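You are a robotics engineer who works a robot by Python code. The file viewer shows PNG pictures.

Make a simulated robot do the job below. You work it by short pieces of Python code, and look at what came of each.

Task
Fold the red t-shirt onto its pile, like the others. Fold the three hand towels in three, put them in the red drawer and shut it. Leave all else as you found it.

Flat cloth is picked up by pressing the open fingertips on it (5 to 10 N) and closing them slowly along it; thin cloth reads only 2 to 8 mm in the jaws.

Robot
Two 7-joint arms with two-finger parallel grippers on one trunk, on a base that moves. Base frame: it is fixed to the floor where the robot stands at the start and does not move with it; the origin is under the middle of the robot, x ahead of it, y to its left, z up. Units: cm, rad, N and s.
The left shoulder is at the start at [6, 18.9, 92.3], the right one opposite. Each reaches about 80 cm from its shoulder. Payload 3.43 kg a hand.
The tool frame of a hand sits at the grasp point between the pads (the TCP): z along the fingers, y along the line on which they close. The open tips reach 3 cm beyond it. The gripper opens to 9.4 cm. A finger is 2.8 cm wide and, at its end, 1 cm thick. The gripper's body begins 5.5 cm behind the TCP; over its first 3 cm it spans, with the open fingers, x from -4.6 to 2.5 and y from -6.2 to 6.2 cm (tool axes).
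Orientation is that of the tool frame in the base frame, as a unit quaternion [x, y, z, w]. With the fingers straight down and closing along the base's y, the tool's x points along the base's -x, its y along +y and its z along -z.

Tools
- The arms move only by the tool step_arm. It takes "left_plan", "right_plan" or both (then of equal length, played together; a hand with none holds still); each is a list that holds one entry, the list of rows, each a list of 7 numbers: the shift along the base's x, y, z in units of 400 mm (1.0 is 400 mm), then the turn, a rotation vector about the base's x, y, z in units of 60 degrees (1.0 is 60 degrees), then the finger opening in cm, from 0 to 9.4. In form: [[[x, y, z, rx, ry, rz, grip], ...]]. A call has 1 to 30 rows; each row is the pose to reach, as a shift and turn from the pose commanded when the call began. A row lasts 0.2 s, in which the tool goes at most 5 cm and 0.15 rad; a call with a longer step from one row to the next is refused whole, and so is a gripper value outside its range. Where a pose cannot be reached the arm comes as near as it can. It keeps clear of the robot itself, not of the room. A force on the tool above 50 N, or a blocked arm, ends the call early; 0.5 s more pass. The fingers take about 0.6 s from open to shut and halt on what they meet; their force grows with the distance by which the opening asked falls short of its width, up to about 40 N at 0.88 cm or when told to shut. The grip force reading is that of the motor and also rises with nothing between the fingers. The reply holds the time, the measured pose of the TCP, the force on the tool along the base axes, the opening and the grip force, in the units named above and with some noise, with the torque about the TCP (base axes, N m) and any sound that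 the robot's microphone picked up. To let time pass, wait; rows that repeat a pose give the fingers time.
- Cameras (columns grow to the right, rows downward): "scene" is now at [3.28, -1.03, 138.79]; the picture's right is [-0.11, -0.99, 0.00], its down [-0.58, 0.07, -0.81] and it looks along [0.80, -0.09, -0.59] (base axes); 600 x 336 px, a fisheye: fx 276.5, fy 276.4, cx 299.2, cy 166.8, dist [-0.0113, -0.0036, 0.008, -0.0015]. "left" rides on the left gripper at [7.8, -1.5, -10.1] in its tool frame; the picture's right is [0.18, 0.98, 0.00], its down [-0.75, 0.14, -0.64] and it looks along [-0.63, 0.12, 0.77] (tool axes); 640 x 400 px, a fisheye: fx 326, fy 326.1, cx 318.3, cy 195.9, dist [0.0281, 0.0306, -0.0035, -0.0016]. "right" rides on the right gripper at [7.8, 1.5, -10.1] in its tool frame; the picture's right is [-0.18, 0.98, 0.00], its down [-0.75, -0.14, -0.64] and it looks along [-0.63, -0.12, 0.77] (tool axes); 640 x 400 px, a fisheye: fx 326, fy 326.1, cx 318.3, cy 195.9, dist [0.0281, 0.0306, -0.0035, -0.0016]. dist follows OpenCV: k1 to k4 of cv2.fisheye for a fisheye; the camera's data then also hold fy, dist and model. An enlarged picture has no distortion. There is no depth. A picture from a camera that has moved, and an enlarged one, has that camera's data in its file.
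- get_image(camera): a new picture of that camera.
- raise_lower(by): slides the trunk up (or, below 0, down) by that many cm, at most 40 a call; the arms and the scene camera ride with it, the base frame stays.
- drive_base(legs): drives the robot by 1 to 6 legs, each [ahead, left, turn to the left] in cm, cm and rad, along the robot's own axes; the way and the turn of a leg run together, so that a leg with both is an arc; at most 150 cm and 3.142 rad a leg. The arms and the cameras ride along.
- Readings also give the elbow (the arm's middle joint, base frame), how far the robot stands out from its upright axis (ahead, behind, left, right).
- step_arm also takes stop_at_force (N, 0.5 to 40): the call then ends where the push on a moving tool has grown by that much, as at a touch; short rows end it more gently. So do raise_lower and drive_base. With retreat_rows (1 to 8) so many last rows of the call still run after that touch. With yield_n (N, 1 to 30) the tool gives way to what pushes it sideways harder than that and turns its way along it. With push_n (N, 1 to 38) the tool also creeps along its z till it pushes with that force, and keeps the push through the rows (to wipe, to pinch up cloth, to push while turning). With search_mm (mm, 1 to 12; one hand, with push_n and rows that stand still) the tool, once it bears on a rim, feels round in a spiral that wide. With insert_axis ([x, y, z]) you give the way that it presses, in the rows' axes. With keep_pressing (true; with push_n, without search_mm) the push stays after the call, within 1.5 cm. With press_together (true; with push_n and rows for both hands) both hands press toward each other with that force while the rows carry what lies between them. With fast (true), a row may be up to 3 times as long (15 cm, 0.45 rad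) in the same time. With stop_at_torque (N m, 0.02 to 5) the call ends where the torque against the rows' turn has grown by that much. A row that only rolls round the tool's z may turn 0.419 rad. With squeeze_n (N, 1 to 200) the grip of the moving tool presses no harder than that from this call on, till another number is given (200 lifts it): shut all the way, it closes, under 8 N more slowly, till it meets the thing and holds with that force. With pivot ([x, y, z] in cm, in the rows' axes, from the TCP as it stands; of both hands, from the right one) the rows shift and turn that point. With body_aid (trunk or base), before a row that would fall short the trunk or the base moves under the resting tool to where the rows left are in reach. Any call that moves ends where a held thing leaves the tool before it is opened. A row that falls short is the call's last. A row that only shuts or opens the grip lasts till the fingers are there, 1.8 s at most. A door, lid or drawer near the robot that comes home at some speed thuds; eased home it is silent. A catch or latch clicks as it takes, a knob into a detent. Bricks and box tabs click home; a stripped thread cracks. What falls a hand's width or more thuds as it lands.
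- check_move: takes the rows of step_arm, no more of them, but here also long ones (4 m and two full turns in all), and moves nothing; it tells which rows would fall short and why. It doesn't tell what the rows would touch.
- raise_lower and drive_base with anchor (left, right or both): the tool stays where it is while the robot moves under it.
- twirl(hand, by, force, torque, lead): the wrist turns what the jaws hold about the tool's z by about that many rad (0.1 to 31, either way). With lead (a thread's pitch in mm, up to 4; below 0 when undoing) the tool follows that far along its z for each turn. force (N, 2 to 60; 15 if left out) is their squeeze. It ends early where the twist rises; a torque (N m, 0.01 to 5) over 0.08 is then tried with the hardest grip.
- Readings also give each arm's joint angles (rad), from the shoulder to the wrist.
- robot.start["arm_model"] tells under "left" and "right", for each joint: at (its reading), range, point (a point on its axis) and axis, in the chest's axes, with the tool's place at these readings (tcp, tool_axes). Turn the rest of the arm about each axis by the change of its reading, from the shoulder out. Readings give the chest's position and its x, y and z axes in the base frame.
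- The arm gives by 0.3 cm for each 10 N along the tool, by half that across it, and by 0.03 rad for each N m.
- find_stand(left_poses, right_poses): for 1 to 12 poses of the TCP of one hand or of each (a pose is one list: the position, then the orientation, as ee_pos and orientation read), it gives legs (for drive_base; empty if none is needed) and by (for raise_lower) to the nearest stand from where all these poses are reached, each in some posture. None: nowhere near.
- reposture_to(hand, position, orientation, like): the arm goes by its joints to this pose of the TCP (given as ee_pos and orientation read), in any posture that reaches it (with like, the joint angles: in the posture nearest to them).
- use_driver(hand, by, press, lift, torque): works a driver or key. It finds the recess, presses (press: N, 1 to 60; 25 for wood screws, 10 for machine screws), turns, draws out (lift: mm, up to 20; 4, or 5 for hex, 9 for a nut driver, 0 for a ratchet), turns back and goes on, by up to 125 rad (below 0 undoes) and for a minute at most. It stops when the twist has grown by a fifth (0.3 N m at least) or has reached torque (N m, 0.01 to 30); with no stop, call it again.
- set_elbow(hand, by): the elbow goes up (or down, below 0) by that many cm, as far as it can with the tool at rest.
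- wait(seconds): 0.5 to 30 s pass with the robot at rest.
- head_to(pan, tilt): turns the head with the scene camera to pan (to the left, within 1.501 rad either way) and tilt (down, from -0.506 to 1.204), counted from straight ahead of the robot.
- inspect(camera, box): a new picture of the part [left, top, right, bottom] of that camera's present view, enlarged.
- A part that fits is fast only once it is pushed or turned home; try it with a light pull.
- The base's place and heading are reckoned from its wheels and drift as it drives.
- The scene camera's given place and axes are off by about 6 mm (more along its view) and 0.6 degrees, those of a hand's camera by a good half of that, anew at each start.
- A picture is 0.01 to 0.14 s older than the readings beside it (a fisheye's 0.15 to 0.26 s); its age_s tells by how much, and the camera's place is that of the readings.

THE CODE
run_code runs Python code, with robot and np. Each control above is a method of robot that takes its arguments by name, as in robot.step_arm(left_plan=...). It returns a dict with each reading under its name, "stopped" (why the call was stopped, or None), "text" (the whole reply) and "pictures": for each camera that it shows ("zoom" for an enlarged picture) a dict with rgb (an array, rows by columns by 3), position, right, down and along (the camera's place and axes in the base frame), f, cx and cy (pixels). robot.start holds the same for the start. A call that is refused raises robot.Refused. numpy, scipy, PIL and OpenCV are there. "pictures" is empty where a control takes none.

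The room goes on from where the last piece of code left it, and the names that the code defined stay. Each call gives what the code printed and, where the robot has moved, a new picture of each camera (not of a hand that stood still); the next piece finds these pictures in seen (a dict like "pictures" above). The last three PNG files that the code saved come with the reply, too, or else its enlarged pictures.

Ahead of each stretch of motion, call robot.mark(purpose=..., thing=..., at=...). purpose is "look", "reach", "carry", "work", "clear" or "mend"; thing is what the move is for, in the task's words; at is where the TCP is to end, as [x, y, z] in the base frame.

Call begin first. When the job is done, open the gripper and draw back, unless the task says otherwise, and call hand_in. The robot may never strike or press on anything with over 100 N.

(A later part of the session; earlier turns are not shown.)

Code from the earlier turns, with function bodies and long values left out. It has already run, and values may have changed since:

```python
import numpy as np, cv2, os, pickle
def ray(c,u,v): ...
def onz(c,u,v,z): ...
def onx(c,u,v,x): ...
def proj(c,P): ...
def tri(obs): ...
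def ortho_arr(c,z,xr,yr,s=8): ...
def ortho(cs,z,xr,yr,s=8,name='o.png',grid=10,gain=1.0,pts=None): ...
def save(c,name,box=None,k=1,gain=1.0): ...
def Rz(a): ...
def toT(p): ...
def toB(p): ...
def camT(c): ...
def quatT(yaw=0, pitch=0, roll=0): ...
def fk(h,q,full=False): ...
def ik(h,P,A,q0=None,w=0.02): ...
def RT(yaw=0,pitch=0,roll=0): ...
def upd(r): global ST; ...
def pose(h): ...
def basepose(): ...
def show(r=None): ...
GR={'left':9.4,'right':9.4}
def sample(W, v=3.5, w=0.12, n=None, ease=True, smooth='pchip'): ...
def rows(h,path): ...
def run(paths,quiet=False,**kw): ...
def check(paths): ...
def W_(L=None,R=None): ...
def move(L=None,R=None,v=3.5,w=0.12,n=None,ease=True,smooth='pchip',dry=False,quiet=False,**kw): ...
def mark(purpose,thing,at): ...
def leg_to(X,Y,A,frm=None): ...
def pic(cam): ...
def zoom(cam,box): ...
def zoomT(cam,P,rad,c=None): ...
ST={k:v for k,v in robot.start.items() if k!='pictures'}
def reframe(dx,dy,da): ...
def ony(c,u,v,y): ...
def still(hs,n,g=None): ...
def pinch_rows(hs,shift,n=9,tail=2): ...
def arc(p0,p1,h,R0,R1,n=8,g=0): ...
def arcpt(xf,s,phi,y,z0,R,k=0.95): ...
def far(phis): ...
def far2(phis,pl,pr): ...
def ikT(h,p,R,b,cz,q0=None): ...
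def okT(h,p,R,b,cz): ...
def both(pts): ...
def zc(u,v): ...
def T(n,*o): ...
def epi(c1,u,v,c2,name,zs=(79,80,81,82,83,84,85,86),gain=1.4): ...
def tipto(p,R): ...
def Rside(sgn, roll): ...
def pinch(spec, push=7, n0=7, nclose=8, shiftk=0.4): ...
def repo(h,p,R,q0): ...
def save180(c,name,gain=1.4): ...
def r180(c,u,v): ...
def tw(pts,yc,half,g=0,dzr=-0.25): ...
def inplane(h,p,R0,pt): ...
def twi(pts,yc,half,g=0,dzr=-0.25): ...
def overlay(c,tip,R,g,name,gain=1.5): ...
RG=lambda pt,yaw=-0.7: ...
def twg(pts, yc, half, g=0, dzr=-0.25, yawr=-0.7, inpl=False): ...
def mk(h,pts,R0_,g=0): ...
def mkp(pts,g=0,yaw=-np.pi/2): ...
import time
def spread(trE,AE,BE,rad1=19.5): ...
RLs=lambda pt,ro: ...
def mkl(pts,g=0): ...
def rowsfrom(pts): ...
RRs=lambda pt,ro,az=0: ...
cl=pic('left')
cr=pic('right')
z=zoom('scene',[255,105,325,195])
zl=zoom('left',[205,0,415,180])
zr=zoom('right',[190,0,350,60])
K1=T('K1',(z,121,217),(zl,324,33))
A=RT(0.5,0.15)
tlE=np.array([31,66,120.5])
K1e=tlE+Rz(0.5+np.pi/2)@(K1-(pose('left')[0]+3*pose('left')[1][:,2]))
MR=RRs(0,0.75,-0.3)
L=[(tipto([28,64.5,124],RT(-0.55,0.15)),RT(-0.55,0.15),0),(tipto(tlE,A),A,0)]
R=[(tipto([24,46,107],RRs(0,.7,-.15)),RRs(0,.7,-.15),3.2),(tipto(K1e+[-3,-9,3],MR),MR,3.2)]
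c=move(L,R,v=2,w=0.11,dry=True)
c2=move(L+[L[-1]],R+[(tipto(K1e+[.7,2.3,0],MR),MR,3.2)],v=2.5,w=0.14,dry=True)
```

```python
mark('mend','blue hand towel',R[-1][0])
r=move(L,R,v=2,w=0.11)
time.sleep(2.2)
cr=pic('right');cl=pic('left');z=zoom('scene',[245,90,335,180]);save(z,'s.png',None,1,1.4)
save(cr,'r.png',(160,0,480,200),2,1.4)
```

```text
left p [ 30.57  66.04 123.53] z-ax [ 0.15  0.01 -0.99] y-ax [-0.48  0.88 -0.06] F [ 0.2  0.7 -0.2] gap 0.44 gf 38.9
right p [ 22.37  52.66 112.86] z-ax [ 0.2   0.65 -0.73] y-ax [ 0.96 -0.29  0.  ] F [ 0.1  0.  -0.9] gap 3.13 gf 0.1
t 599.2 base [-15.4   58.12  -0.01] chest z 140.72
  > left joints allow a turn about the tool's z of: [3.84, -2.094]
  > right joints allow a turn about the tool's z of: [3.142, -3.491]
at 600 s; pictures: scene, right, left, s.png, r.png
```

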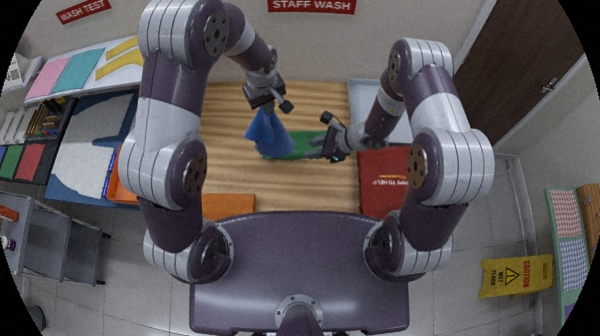

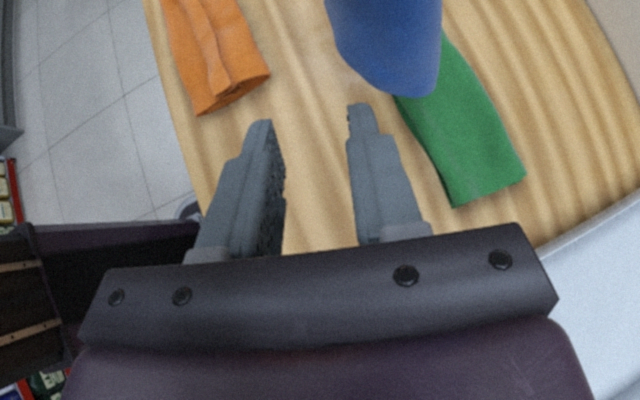

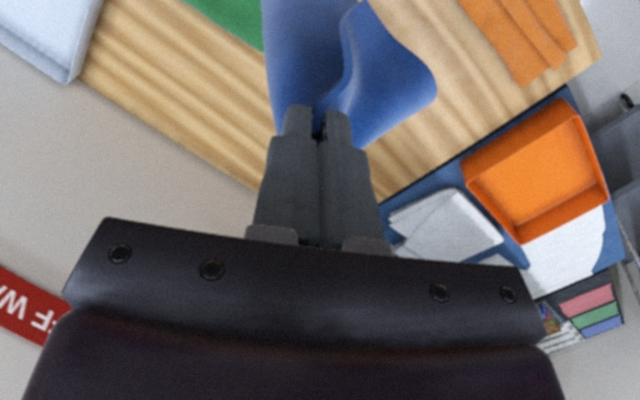

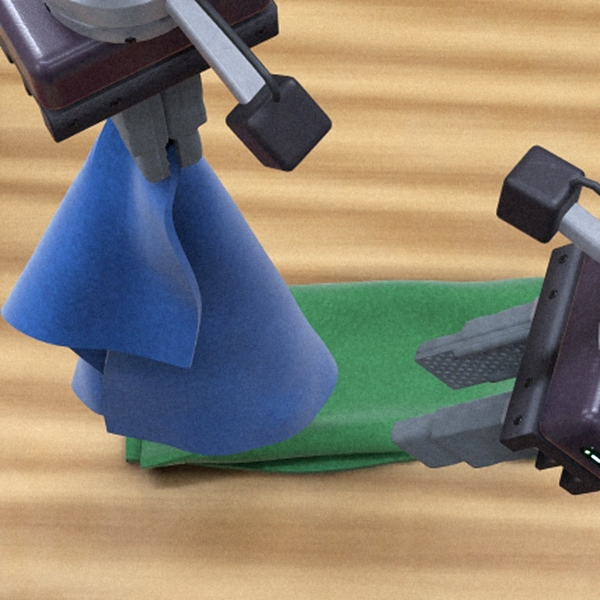

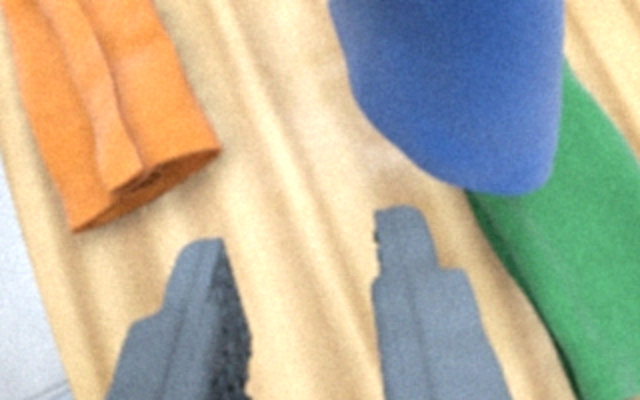

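```python
zl=zoom('left',[290,0,450,140]);save(zl,'l.png',None,1,1.4)
z=zoom('scene',[245,105,295,160]);save(z,'s.png',None,1,1.4)
```

```text
at 600 s; pictures: l.png, s.png
```

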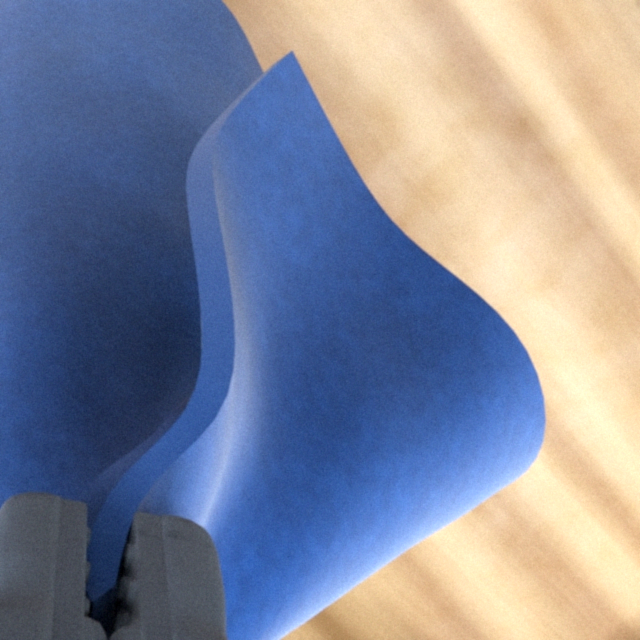

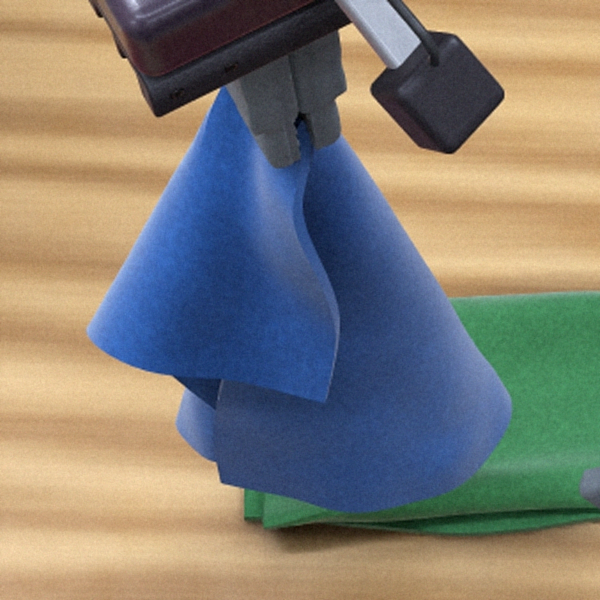

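```python
K1=T('K1',(z,327,402),(zl,292,52))
def best(ca,a,cb,poly):
    out=[]
    for i in range(len(poly)-1):
        for t in np.linspace(0,1,15):
            b=np.array(poly[i])*(1-t)+np.array(poly[i+1])*t
            P,e=tri([(ca,*a),(cb,*b)]);out.append((e[0],P))
    e,P=min(out,key=lambda q:q[0]);return np.round(P,2),e
for a in ((290,394),(250,383),(200,377)): print('short',best(z,a,zl,[(292,52),(350,155),(400,228),(480,298),(535,375)]))
for a in ((333,365),(337,325),(322,275)): print('long',best(z,a,zl,[(292,52),(235,105),(200,160),(213,280),(218,380)]))
```

```text
K1 [ 26.44  65.8  107.81] [0.33, 0.33]
short (array([ 26.82,  67.55, 107.93]), 0.02)
short (array([ 26.96,  69.  , 108.55]), 0.02)
short (array([ 26.62,  70.75, 109.66]), 0.03)
long (array([ 29.86,  66.29, 104.84]), 0.04)
long (array([ 28.92,  65.67, 109.51]), 0.03)
long (array([ 28.85,  65.92, 113.21]), 0.03)
at 600 s; pictures: none, as the robot has not moved
```

```python
print(cl['position'],cr['position'],ST['right_joint angles'],ST['right_elbow'])
for ro,az,pt in ((1.1,-0.2,-0.15),(1.1,-0.35,0),(1.2,-0.35,0),(1.0,-0.35,0)):
    MR=RRs(pt,ro,az);tp=np.array([27.2,68.0,108.7])
    R=[(tipto(tp-7*MR[:,2],MR),MR,3.0),(tipto(tp,MR),MR,3.0)]
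    c=move(None,R,v=2,dry=True)
    cam=tipto(tp,MR)+MR@np.array([7.8,1.5,-10.1])
    print(ro,az,pt,np.round(MR[:,2],2),np.round(MR[:,1],2),'cam',np.round(cam,1),c['text'][:200].split('\n')[0])
```

```text
[ 23.05  61.03 132.67] [ 23.36  51.12 125.5 ] [-0.016, 0.454, 0.906, 1.752, 1.847, 0.737, 0.037] [89.4, 9.0, 154.99]
10 rows: right hand would fall short: row 4, 5, 6, 7, 8, 9, 10 (row 4: joint 6 at its end (1 is at the shoulder); short by 0.4 cm and 0.017 rad; another posture of the arm reaches the last pose; with body_aid the robot looks for a place from which the rows are in reach)
1.1 -0.2 -0.15 [ 0.11  0.89 -0.45] [ 0.97 -0.2  -0.15] cam [ 28.9  59.3 121.2] right hand would fall short: row 4, 5, 6, 7, 8, 9, 10 (row 4: joint 6 at its end (1 is at the shoulder); short by 0.4 cm and 0.017 rad; another posture of the arm reaches the last pose; with body_aid 
10 rows: right hand would fall short: row 5 (row 5: joint 3, 6 at its end (1 is at the shoulder); short by 0.6 cm and 0.035 rad; another posture of the arm reaches the last pose; with body_aid the robot looks for a place from which the rows are in reach)
1.1 -0.35 0 [ 0.31  0.84 -0.45] [ 0.94 -0.34  0.  ] cam [ 25.8  59.8 121.6] right hand would fall short: row 5 (row 5: joint 3, 6 at its end (1 is at the shoulder); short by 0.6 cm and 0.035 rad; another posture of the arm reaches the last pose; with body_aid the robot looks 
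10 rows: right hand would fall short: row 4, 5, 6, 7, 8, 9, 10 (row 4: joint 3, 6 at its end (1 is at the shoulder); short by 0.6 cm and 0.052 rad; another posture of the arm reaches the last pose; with body_aid the robot looks for a place from which the rows are in reach)
1.2 -0.35 0 [ 0.32  0.88 -0.36] [ 0.94 -0.34  0.  ] cam [ 25.4  58.7 120.7] right hand would fall short: row 4, 5, 6, 7, 8, 9, 10 (row 4: joint 3, 6 at its end (1 is at the shoulder); short by 0.6 cm and 0.052 rad; another posture of the arm reaches the last pose; with body_a
10 rows: every row is in reach
1.0 -0.35 0 [ 0.29  0.79 -0.54] [ 0.94 -0.34  0.  ] cam [ 26.3  61.1 122.3] every row is in reach
at 600 s; pictures: scene
```

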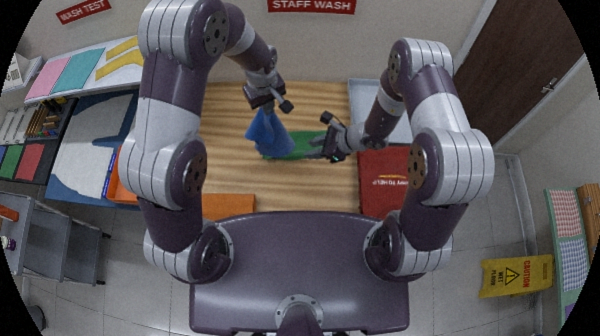

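```python
MR=RRs(0,1.0,-0.35);tp=np.array([27.5,68.1,108.2])
R=[(tipto(tp-7*MR[:,2]+[0,0,-1.5],MR),MR,3.6),(tipto(tp,MR),MR,3.6)]
c=move(None,R,v=1.8,dry=True);print(c['text'][:300])
if 'every row' in c['text']:
    mark('mend','blue hand towel',R[-1][0])
    r=move(None,R,v=1.8)
    cr=pic('right');cl=pic('left');z=zoom('scene',[245,105,315,175]);save(z,'s.png',None,1,1.4)
    save(cr,'r.png',(160,0,480,250),2,1.5)
```

```text
10 rows: every row is in reach
every row is in reach
left p [ 30.54  66.09 123.53] z-ax [ 0.15  0.01 -0.99] y-ax [-0.48  0.88 -0.06] F [ 0.1  0.7 -0.4] gap 0.44 gf 39.4
right p [ 26.62  65.72 109.81] z-ax [ 0.29  0.79 -0.54] y-ax [ 0.94 -0.35  0.  ] F [ 0.4  0.  -0.4] gap 3.42 gf 0.0
t 603.5 base [-15.4   58.12  -0.01] chest z 140.57
  > right joints allow a turn about the tool's z of: [2.967, -3.316]
at 604 s; pictures: scene, right, s.png, r.png
```

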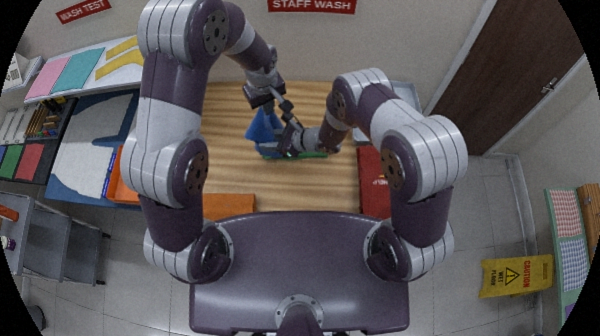

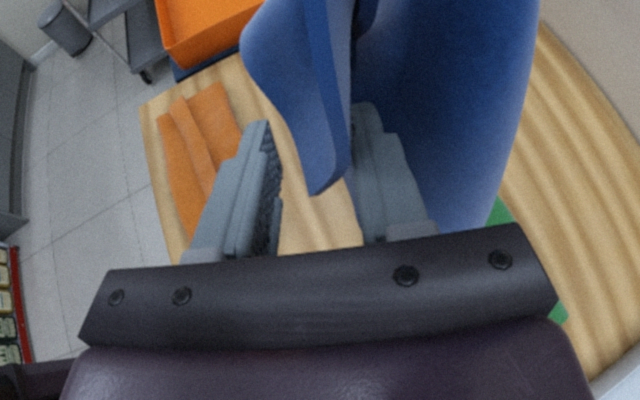

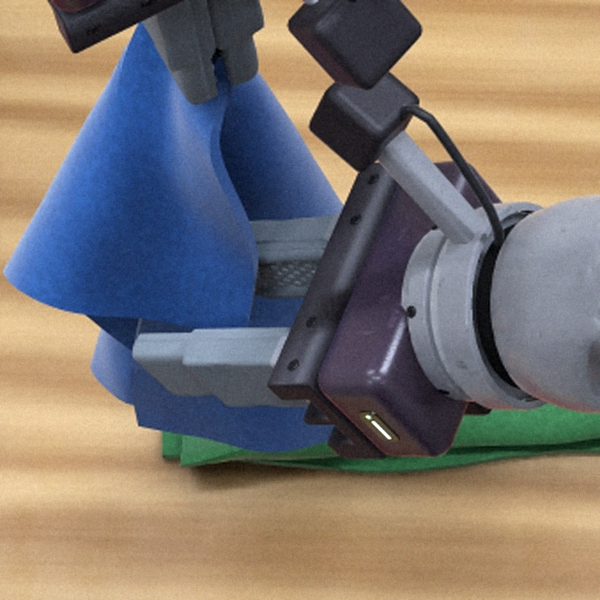

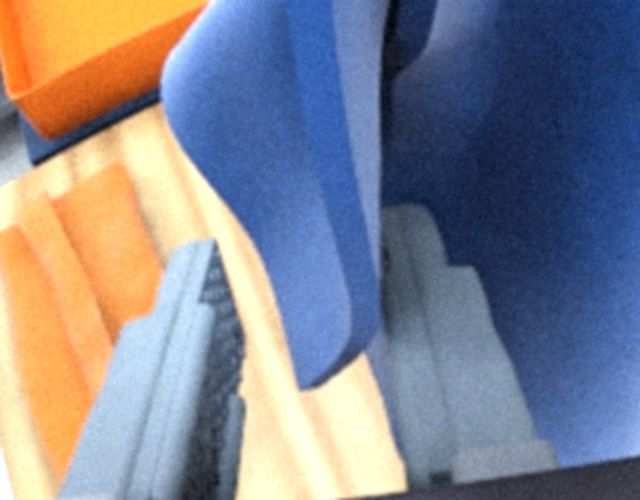

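```python
p,Rm=pose('right')
r=run({'right':[(p,Rm,2.4),(p,Rm,1.2),(p,Rm,0),(p,Rm,0),(p,Rm,0)]});GR['right']=0
A=RT(0.5,0.15);A2=RT(0.2,0.12)
L=[(tipto([28,68.5,121],A),A,0),(tipto([24,69.5,119.5],A2),A2,0)]
R=[(tipto([25.5,62.5,112.5],RRs(0,.85,-.3)),RRs(0,.85,-.3),0),(tipto([22.5,58.3,119.5],RRs(0.05,.6,-.2)),RRs(0.05,.6,-.2),0)]
c=move(L,R,v=2,dry=True);print(c['text'][:400])
MA=Rz(-0.3)@Rside(-1,0.7)
L2=[(tipto([24,70,119.8],A2),A2,3.0),(tipto([24.5,73,121.5],RT(-0.3,0.1)),RT(-0.3,0.1),3.2),(tipto([27,72,113],RLs(0,0.3)),RLs(0,0.3),3.2),(np.array([29,67,108]),MA,3.2)]
R2=[(R[-1][0],R[-1][1],0),(tipto([22.5,55.5,124],RRs(.12,.4,-.1)),RRs(.12,.4,-.1),0),(tipto([22.5,52,127.5],RRs(.18,.15,0)),RRs(.18,.15,0),0),(tipto([22.5,50.5,128.5],RRs(.18,0,0)),RRs(.18,0,0),0)]
c=move(L+L2,R+R2,v=3,w=0.145,dry=True);print(c['text'][:600] if c else c)
```

```text
left p [ 30.55  66.09 123.53] z-ax [ 0.15  0.01 -0.99] y-ax [-0.48  0.88 -0.06] F [ 0.1  0.6 -0.4] gap 0.44 gf 39.6
right p [ 26.62  65.7  109.77] z-ax [ 0.29  0.79 -0.54] y-ax [ 0.94 -0.35  0.  ] F [ 0.3  0.4 -0.1] gap 0.65 gf 40.0
t 610.4 base [-15.4   58.12  -0.01] chest z 140.57
  > right joints allow a turn about the tool's z of: [2.967, -3.316]
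11 rows: every row is in reach
every row is in reach
25 rows: every row is in reach
every row is in reach
at 611 s; pictures: scene, right
```

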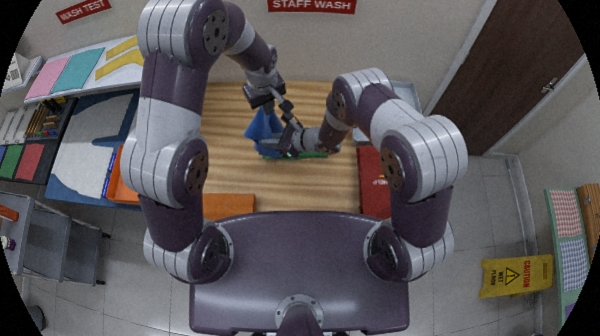

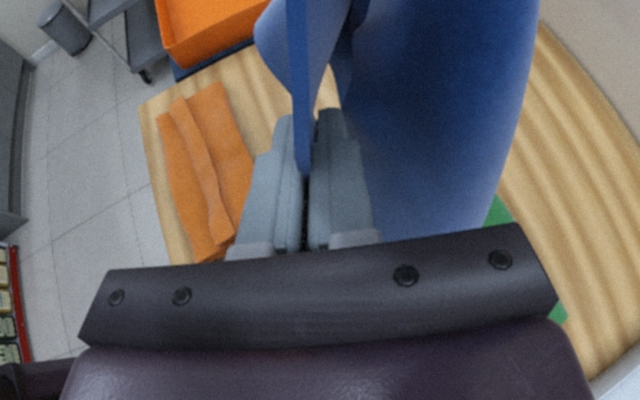

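```python
mark('mend','blue hand towel',R2[-1][0])
r=move(L,R,v=2,quiet=True)
L2=[(tipto([24,70,119.8],A2),A2,3.0),(tipto([24.5,73,121.5],RT(-0.3,0.1)),RT(-0.3,0.1),3.2),(tipto([26,72,116],RT(-1.1,0.05)),RT(-1.1,0.05),3.2),(tipto([28,69,109],Rz(-0.1)@RLs(0,0.35)),Rz(-0.1)@RLs(0,0.35),3.2)]
r=move(L2,R2,v=2.5,w=0.14)
time.sleep(2.2)
cr=pic('right');cl=pic('left');z=zoom('scene',[265,85,375,215]);save(z,'s.png',None,1,1.4)
print(ST['left_joint angles'],ST['right_joint angles'])
```

```text
left p [ 27.93  70.51 111.38] z-ax [-0.   -0.35 -0.94] y-ax [ 0.99 -0.1   0.04] F [-0.2  0.7  0.5] gap 3.02 gf 0.1
right p [ 22.06  49.95 131.88] z-ax [ 0.18  0.02 -0.98] y-ax [ 0.98 -0.01  0.18] F [ 0.4  0.2 -1. ] gap 0.65 gf 39.6
t 618.7 base [-15.4   58.12  -0.01] chest z 140.57
  > left joints allow a turn about the tool's z of: [0.524, -5.585]
  > right joints allow a turn about the tool's z of: [0.873, -5.061]
[0.026, 0.653, 0.559, 1.639, 0.904, 0.461, -2.546] [-0.368, 0.129, 0.136, 2.187, -0.099, 0.515, 2.021]
at 622 s; pictures: scene, right, left, s.png
```

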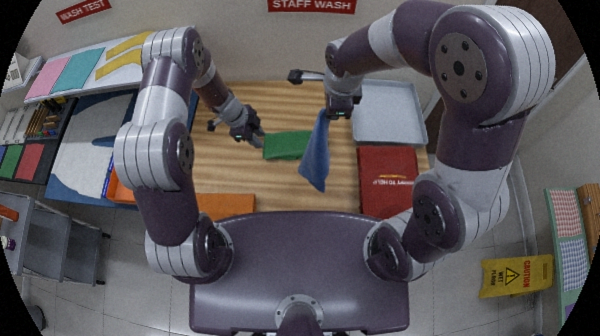

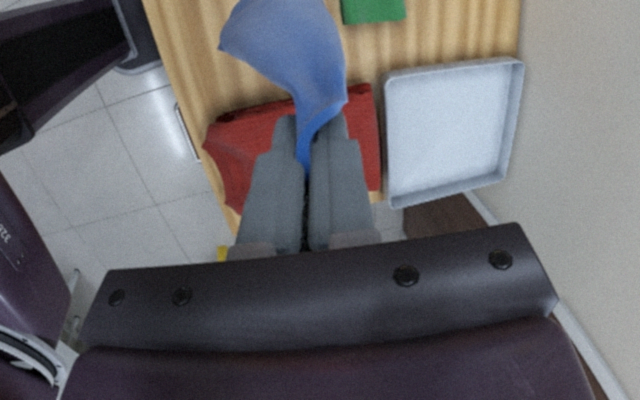

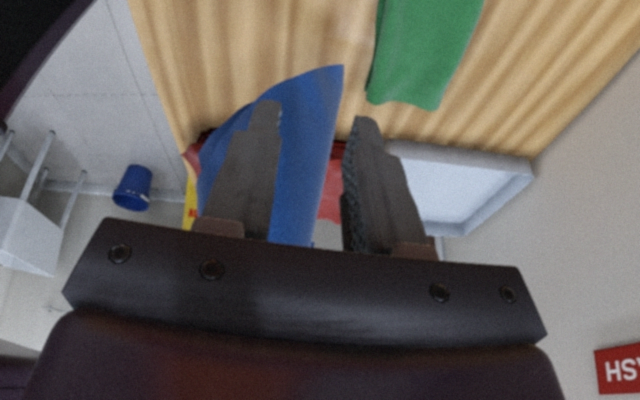

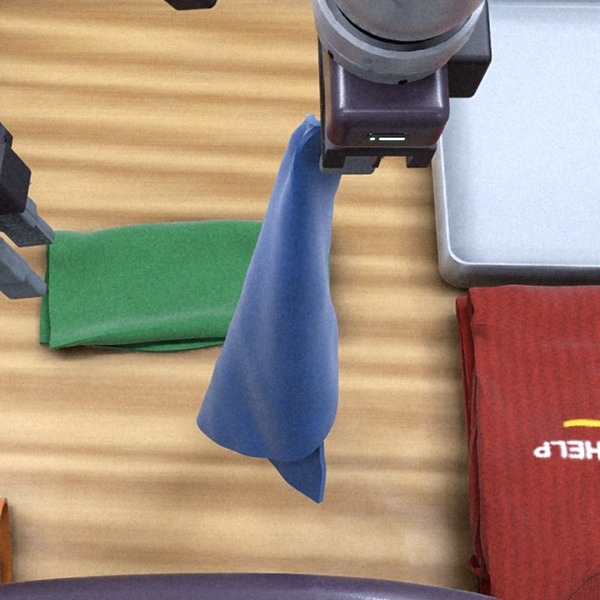

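```python
MA=Rz(-0.35)@Rside(-1,0.7)
B1=RT(-0.4,0.2);B2=RT(0.85,0.2)
L=[(np.array([28.5,69,111]),Rz(-0.25)@RLs(0,0.52),3.2),(np.array([29,67,110.5]),MA,3.2)]
R=[(tipto([23,51,128.5],B1),B1,0),(tipto([23,51.5,128.5],B2),B2,0)]
c=move(L,R,v=2,w=0.12,dry=True);print(c['text'][:400])
if 'every row' in c['text']:
    mark('mend','blue hand towel',L[-1][0])
    r=move(L,R,v=2,w=0.12)
    time.sleep(2.2)
    cr=pic('right');cl=pic('left');z=zoom('scene',[265,85,375,215]);save(z,'s.png',None,1,1.4)
    save(cl,'l.png',(140,0,500,260),2,1.4)
```

```text
23 rows: every row is in reach
every row is in reach
left p [ 29.08  67.03 110.45] z-ax [-0.22 -0.61 -0.76] y-ax [ 0.94 -0.34 -0.  ] F [-0.6  1.1  0. ] gap 3.02 gf 0.0
right p [ 22.43  51.59 131.47] z-ax [ 0.2   0.   -0.98] y-ax [-0.74  0.66 -0.15] F [ 1.   0.6 -1.4] gap 0.65 gf 40.1
t 629.9 base [-15.4   58.12  -0.01] chest z 140.57
  > left joints allow a turn about the tool's z of: [0.349, -5.585]
  > right joints allow a turn about the tool's z of: [3.316, -2.618]
at 634 s; pictures: scene, right, left, s.png, l.png
```

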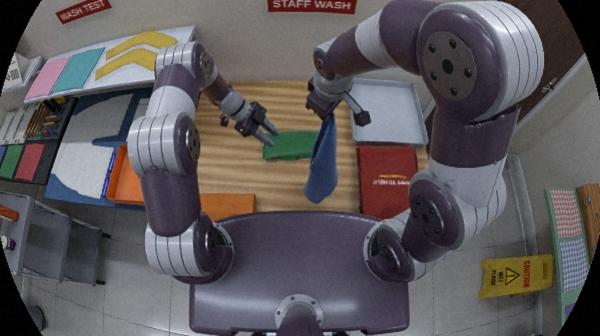

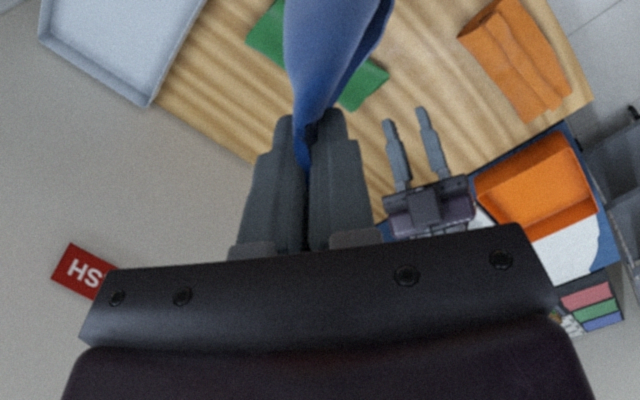

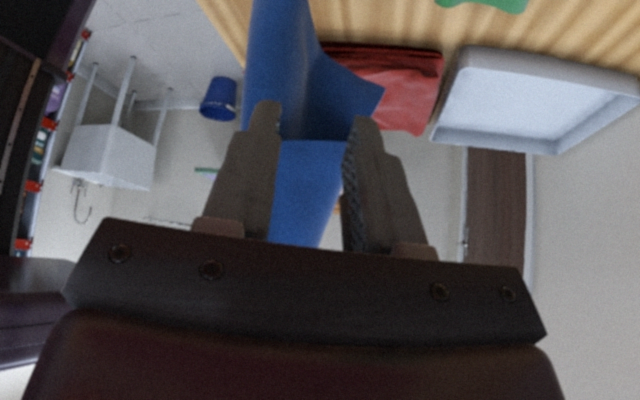

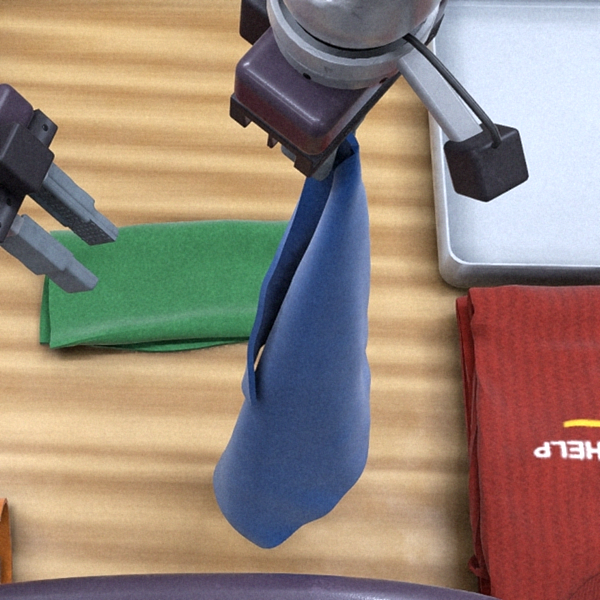

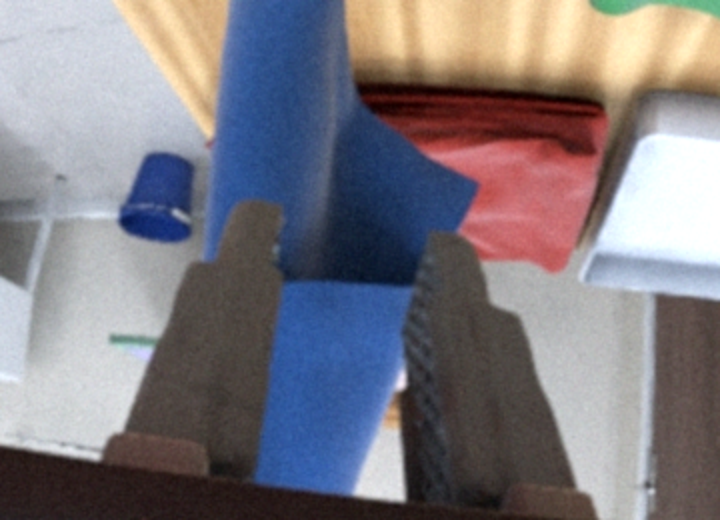

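```python
B2=RT(-0.7,0.2)
R=[(tipto([23,51.5,128.5],B2),B2,0)]
r=move(None,R,v=2,w=0.12)
time.sleep(2.2)
cr=pic('right');cl=pic('left');z=zoom('scene',[280,110,350,200]);save(z,'s.png',None,1,1.4)
zl=zoom('left',[230,50,400,220]);save(zl,'l.png',None,1,1.7)
```

```text
left p [ 29.06  67.02 110.45] z-ax [-0.22 -0.6  -0.77] y-ax [ 0.94 -0.34 -0.  ] F [-0.6  1.  -0.2] gap 3.02 gf 0.1
right p [ 22.35  51.39 131.43] z-ax [ 0.2   0.   -0.98] y-ax [0.63 0.77 0.13] F [ 0.5  0.1 -0.8] gap 0.65 gf 40.1
t 638.8 base [-15.4   58.12  -0.01] chest z 140.88
  > right joints allow a turn about the tool's z of: [1.745, -4.189]
at 642 s; pictures: scene, right, s.png, l.png
```

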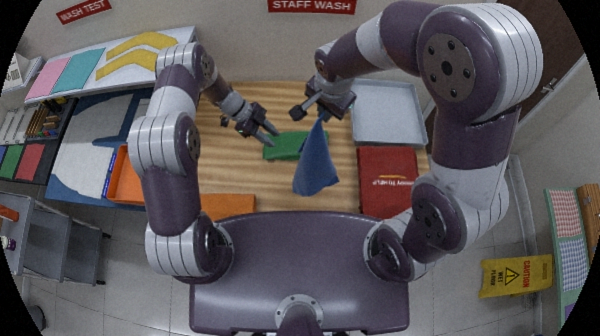

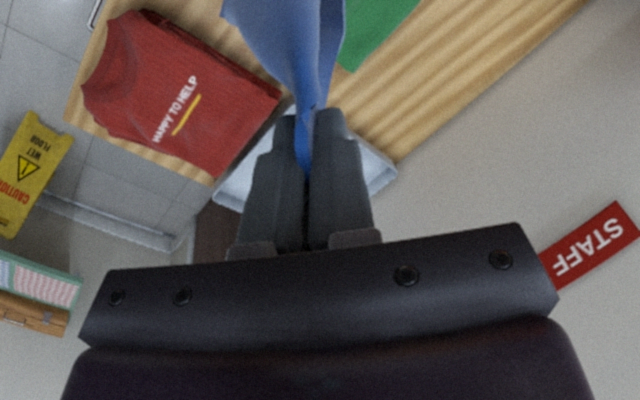

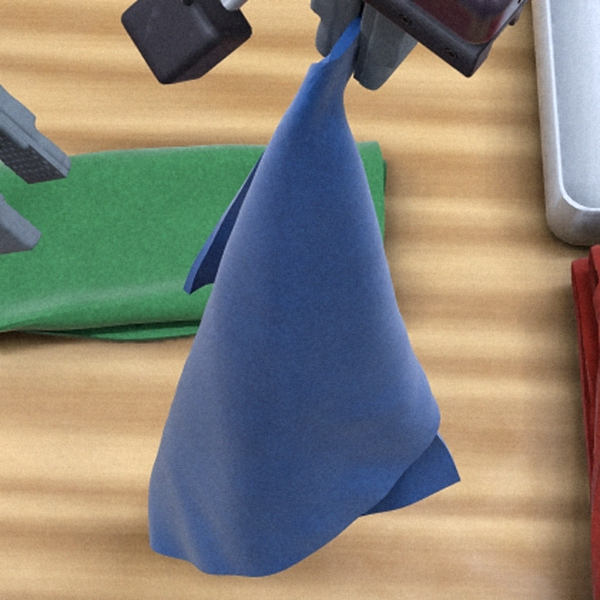

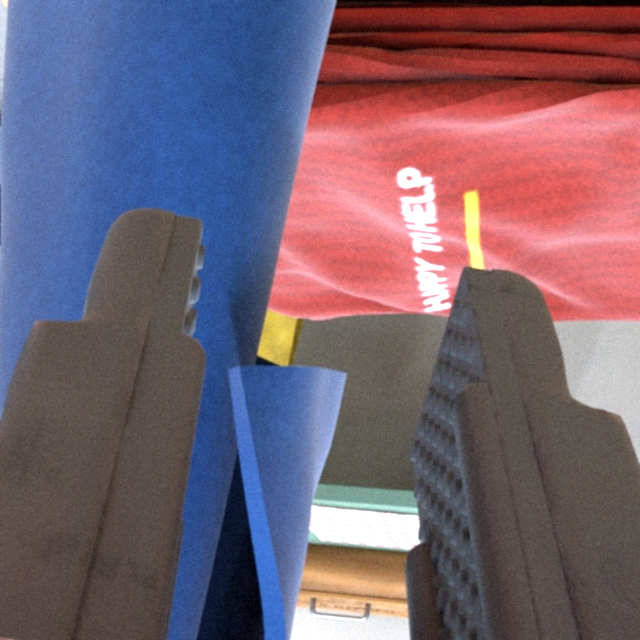

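```python
K=T('K',(z,186,291),(zl,233,370))
for a in ((205,250),(235,200)): print('short',best(z,a,zl,[(233,370),(255,500),(275,640)]))
for a in ((200,288),(213,282)): print('long',best(z,a,zl,[(233,370),(290,366),(346,374)]))
for uv in ((346,374),(225,370),(255,365)):
    d=np.array(ray(zl,*uv)).ravel()[-3:];o=np.array(zl['position']);print(uv,np.round(d,2),[np.round(o+d*(yy-o[1])/d[1],1) for yy in (56,53,50)])
```

```text
K [ 24.5   58.3  105.68] [0.01, 0.01]
short (array([ 25.19,  57.39, 108.58]), 0.02)
short (array([ 25.95,  56.15, 111.11]), 0.42)
long (array([ 24.8 ,  57.62, 105.38]), 0.01)
long (array([ 25.3 ,  56.98, 105.05]), 0.01)
(346, 374) [-0.22 -0.92 -0.33] [array([ 26.3,  56. , 104.8]), array([ 25.6,  53. , 103.7]), array([ 24.9,  50. , 102.6])]
(225, 370) [-0.32 -0.89 -0.32] [array([ 23.5,  56. , 104.9]), array([ 22.4,  53. , 103.8]), array([ 21.3,  50. , 102.7])]
(255, 365) [-0.3  -0.9  -0.33] [array([ 24.2,  56. , 104.7]), array([ 23.2,  53. , 103.6]), array([ 22.2,  50. , 102.5])]
at 642 s; pictures: none, as the robot has not moved
```

```python
tp=np.array([25.4,56.0,105.2])
for az in (0.0,-0.1,-0.2):
    MB=Rz(az)@Rside(-1,0.75)
    L=[(tipto(tp,MB)-4*MB[:,2]+[0,1,-1],MB,3.6),(tipto(tp,MB),MB,3.6)]
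    c=move(L,None,v=1.8,dry=True);print(az,c['text'][:200].split('\n')[0])
    if 'every row' in c['text']: break
if 'every row' in c['text']:
    mark('mend','blue hand towel',L[-1][0])
    r=move(L,None,v=1.8)
    cl=pic('left');zs=zoom('scene',[280,120,335,175]);save(zs,'s.png',None,1,1.4);save(cl,'l.png',(170,0,470,260),3,1.6)
```

```text
8 rows: every row is in reach
0.0 every row is in reach
left p [ 25.4   57.94 107.42] z-ax [-0.   -0.68 -0.73] y-ax [ 1.   -0.01 -0.  ] F [-0.5  2.1  0.4] gap 3.63 gf 0.1
right p [ 22.36  51.35 131.42] z-ax [ 0.2   0.   -0.98] y-ax [0.63 0.77 0.13] F [ 0.6  0.  -0.9] gap 0.65 gf 40.2
t 644.0 base [-15.4   58.12  -0.01] chest z 140.88
  > left joints allow a turn about the tool's z of: [0.524, -6.109]
at 645 s; pictures: scene, left, s.png, l.png
```

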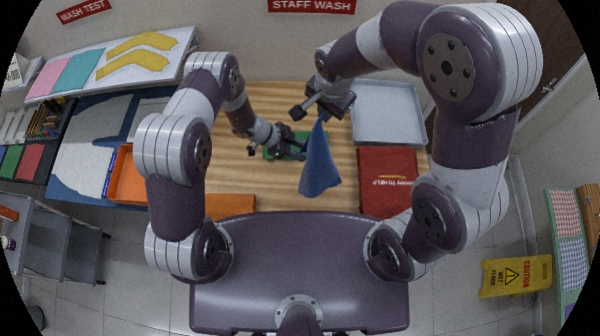

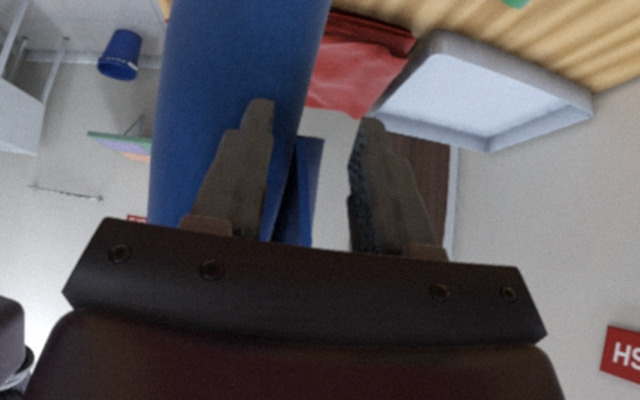

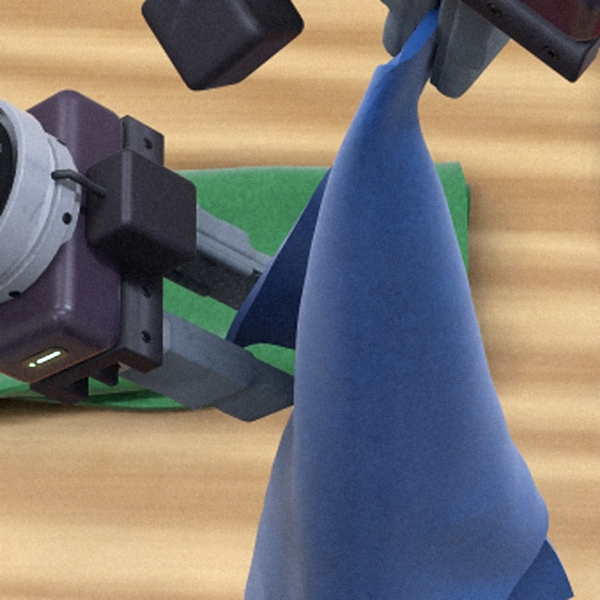

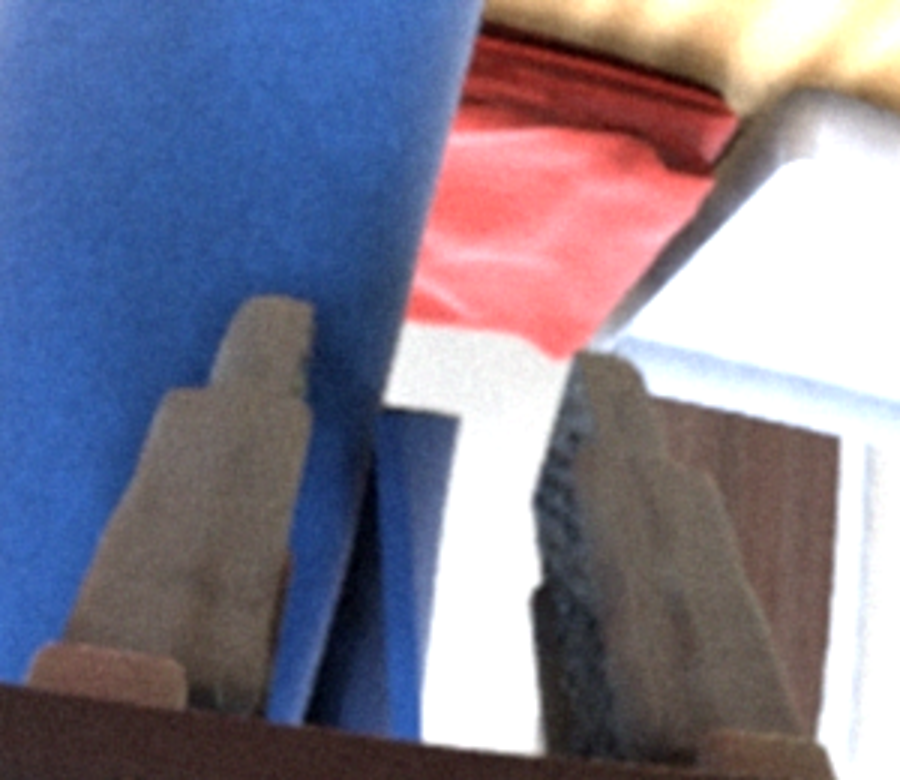

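```python
p,Rm=pose('left')
r=run({'left':[(p,Rm,2.4),(p,Rm,1.2),(p,Rm,0),(p,Rm,0),(p,Rm,0)]});GR['left']=0
if ST['left_finger_gap']>0.2:
    pl,Ml=pose('left');pr,Mr=pose('right')
    tl0=pl+3*Ml[:,2];tr0=pr+3*Mr[:,2];d0=tl0-tr0;print(d0)
    a0=np.arctan2(d0[1],-d0[2]);r0=np.hypot(d0[1],d0[2])
    L,R=spread([27,46.5,123],RT(-np.pi/2,0.18),RT(0,0.18),22.3)
    c=move(L,R,v=2.2,dry=True);print(c['text'][:400])
    if 'every row' in c['text']:
        mark('mend','blue hand towel',L[-1][0])
        r=move(L,R,v=2.0)
        time.sleep(1.0)
        z=zoom('scene',[220,70,390,230]);save(z,'s.png',None,1,1.3)
        print(ST['left_joint angles'],ST['right_joint angles'])
```

```text
left p [ 25.45  58.02 107.46] z-ax [-0.01 -0.68 -0.73] y-ax [ 1.   -0.01 -0.  ] F [-0.6  2.   0.4] gap 0.65 gf 15.8
right p [ 22.36  51.37 131.42] z-ax [ 0.2   0.   -0.98] y-ax [0.63 0.77 0.13] F [ 0.6  0.  -0.9] gap 0.65 gf 40.1
t 659.1 base [-15.4   58.12  -0.01] chest z 140.88
  > left joints allow a turn about the tool's z of: [0.524, -6.109]
[  2.47   4.59 -23.22]
13 rows: every row is in reach
every row is in reach
left p [ 26.45  68.73 125.92] z-ax [ 0.18  0.   -0.98] y-ax [0.98 0.   0.18] F [-0.2  0.8  0. ] gap 0.65 gf 16.2
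right p [ 26.45  46.54 125.89] z-ax [ 0.18 -0.   -0.98] y-ax [-0.  1. -0.] F [ 1.   0.8 -0.6] gap 0.65 gf 40.4
t 662.5 base [-15.4   58.12  -0.01] chest z 140.88
  > left joints allow a turn about the tool's z of: [1.745, -4.189]
  > right joints allow a turn about the tool's z of: [2.618, -3.316]
[-0.25, 0.426, 0.023, 2.187, -0.148, 0.333, -1.176] [-0.232, 0.307, 0.243, 2.063, -0.119, 0.351, 0.333]
at 664 s; pictures: scene, right, left, s.png
```

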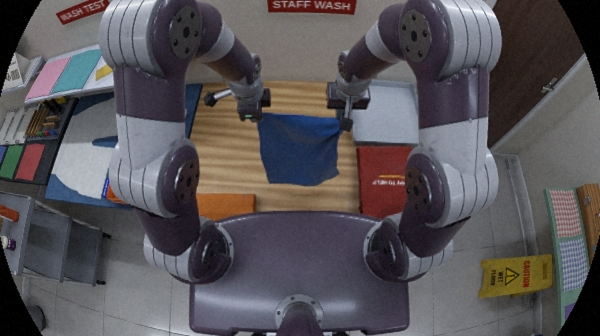

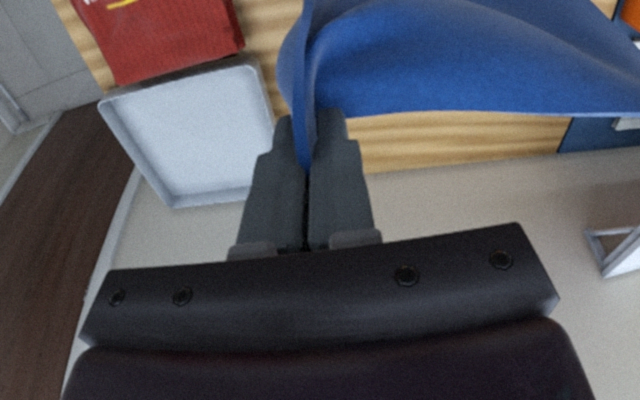

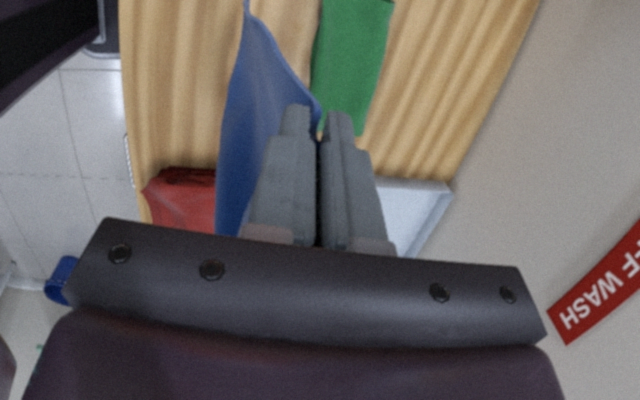

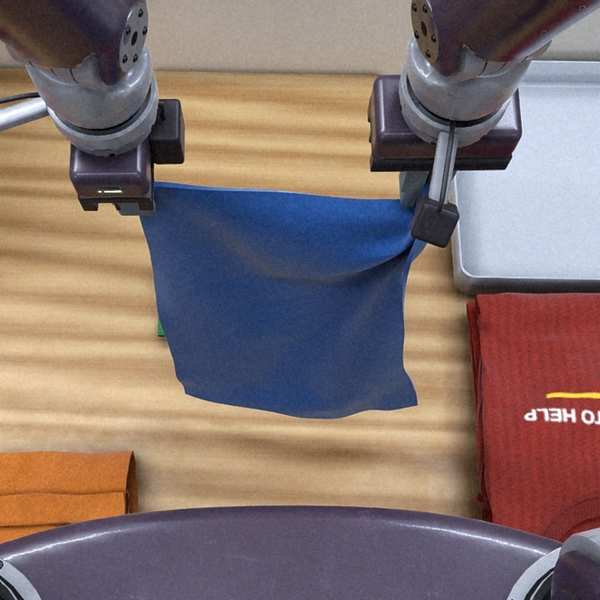

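```python
mark('carry','blue hand towel',[32,68.8,124])
r=robot.drive_base(legs=[leg_to(-18.5,58.1,0)]);upd(r)
A=RT(-np.pi/2,0.26);B=RT(0,0.3)
L=[(tipto([33.3,69.2,121.5],A),A,0)];R=[(tipto([33.5,46.7,123.7],B),B,0)]
c=move(L,R,v=1.2,dry=True);print(c['text'][:300])
if 'every row' in c['text']:
    r=move(L,R,v=1.1)
    time.sleep(2.0)
    cl=pic('left');cr=pic('right');z=zoom('scene',[230,70,380,210]);save(z,'s.png',None,1,1.3)
    zl=zoom('left',[200,0,360,140]);save(zl,'l.png',None,1,1.4)
    zr=zoom('right',[230,0,390,140]);save(zr,'r.png',None,1,1.4)
```

```text
11 rows: every row is in reach
every row is in reach
left p [ 32.76  69.24 124.28] z-ax [ 0.26 -0.   -0.97] y-ax [0.97 0.   0.26] F [0.  1.  0.4] gap 0.65 gf 15.4
right p [ 32.94  46.71 126.47] z-ax [ 0.29  0.   -0.96] y-ax [-0.  1.  0.] F [ 0.6  0.7 -0.7] gap 0.65 gf 39.4
t 670.2 base [-18.31  58.26  -0.  ] chest z 140.87
  > left joints allow a turn about the tool's z of: [1.745, -4.189]
  > right joints allow a turn about the tool's z of: [2.618, -3.316]
at 673 s; pictures: scene, right, left, s.png, l.png, r.png
```

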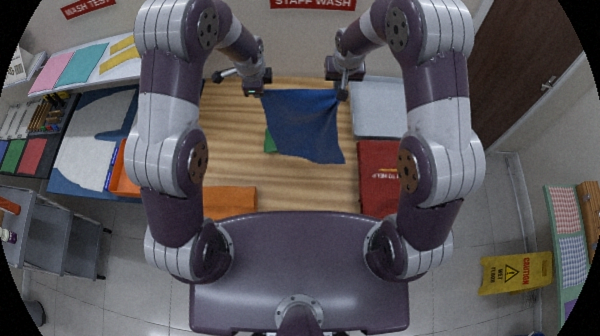

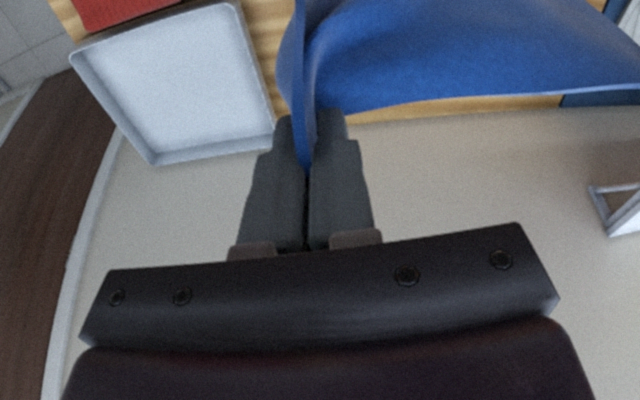

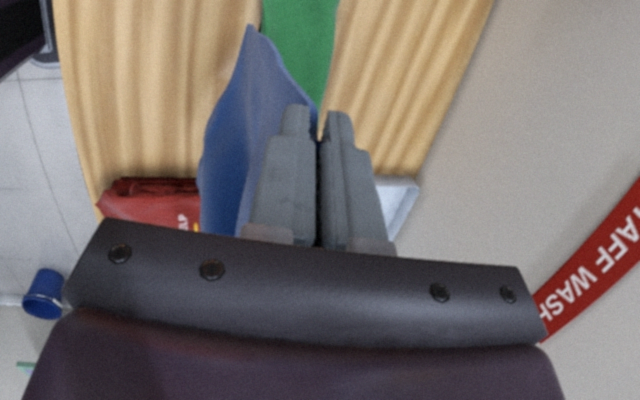

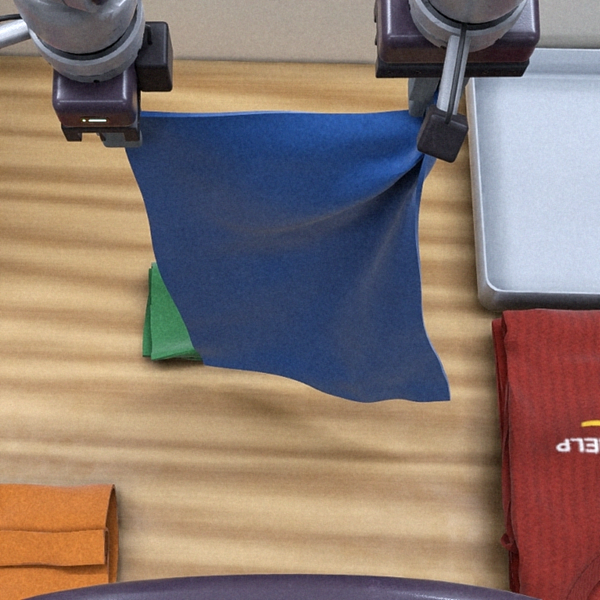

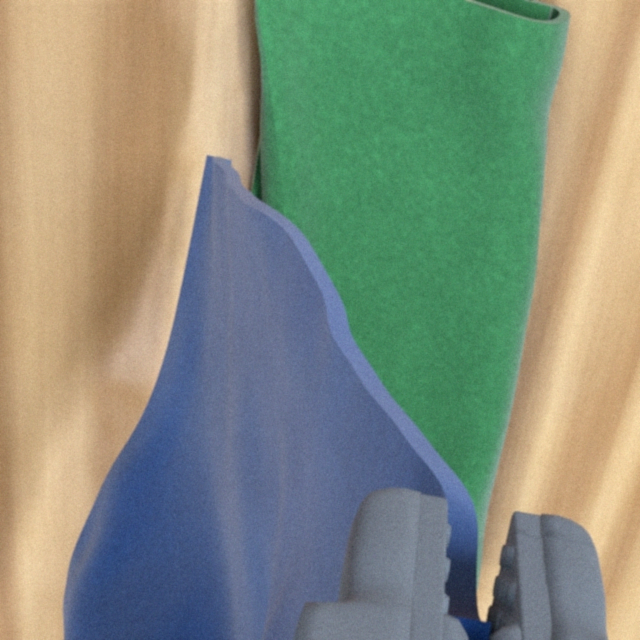

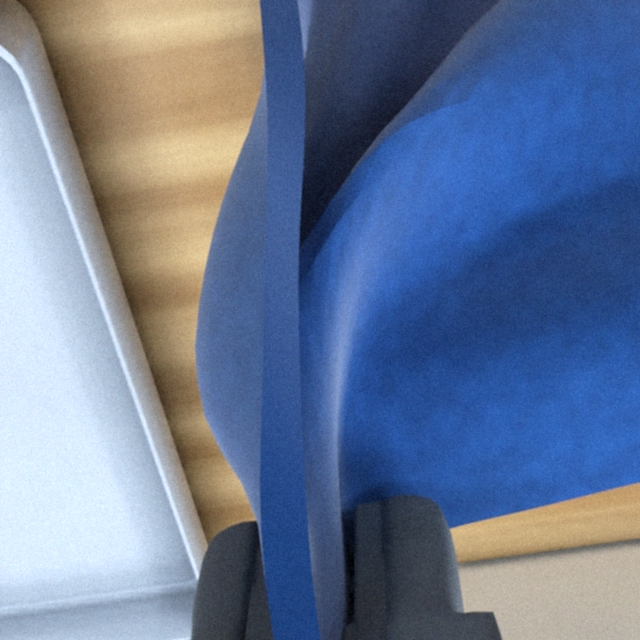

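```python
BL=T('BL',(z,203,364),(zl,218,158))
for X in (27,28,29,30,31,32):
    P=onx(z,450,400,X);print(X,P,round(np.linalg.norm(P-BL),1),round(np.linalg.norm(P-(pose('right')[0]+3*pose('right')[1][:,2])),1),proj(cl,np.array([P])))
```

```text
BL [33.64 66.25 80.53] [0.02, 0.02]
27 [27.   39.94 85.41] 27.6 39.4 [[205.5  175.43]]
28 [28.   39.53 83.22] 27.4 41.4 [[210.97 169.95]]
29 [29.   39.13 81.03] 27.5 43.5 [[216.12 164.84]]
30 [30.   38.72 78.84] 27.8 45.6 [[220.97 160.05]]
31 [31.   38.31 76.65] 28.3 47.8 [[225.55 155.56]]
32 [32.   37.9  74.46] 29.0 50.0 [[229.87 151.35]]
at 673 s; pictures: none, as the robot has not moved
```

```python
A=RT(-np.pi/2,0.26);B=RT(0,0.32)
L=[(tipto([33.8,69.4,121.8],A),A,0)];R=[(tipto([37.0,47.2,121.3],B),B,0)]
c=move(L,R,v=1.0,dry=True);print(c['text'][:300])
if 'every row' in c['text']:
    r=move(L,R,v=0.7)
    time.sleep(2.0)
    cl=pic('left');cr=pic('right');z=zoom('scene',[230,70,380,210]);save(z,'s.png',None,1,1.3)
    zl=zoom('left',[170,0,370,230]);save(zl,'l.png',None,1,1.4)
```

```text
6 rows: every row is in reach
every row is in reach
left p [ 33.04  69.43 124.65] z-ax [ 0.26 -0.   -0.97] y-ax [0.97 0.   0.26] F [0.1 0.  0. ] gap 0.65 gf 15.9
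right p [ 36.03  47.21 124.09] z-ax [ 0.32  0.   -0.95] y-ax [0. 1. 0.] F [ 0.2  1.1 -0.5] gap 0.65 gf 39.9
t 674.7 base [-18.31  58.26  -0.  ] chest z 140.87
  > left joints allow a turn about the tool's z of: [1.745, -4.189]
  > right joints allow a turn about the tool's z of: [2.618, -3.316]
at 676 s; pictures: scene, right, left, s.png, l.png
```

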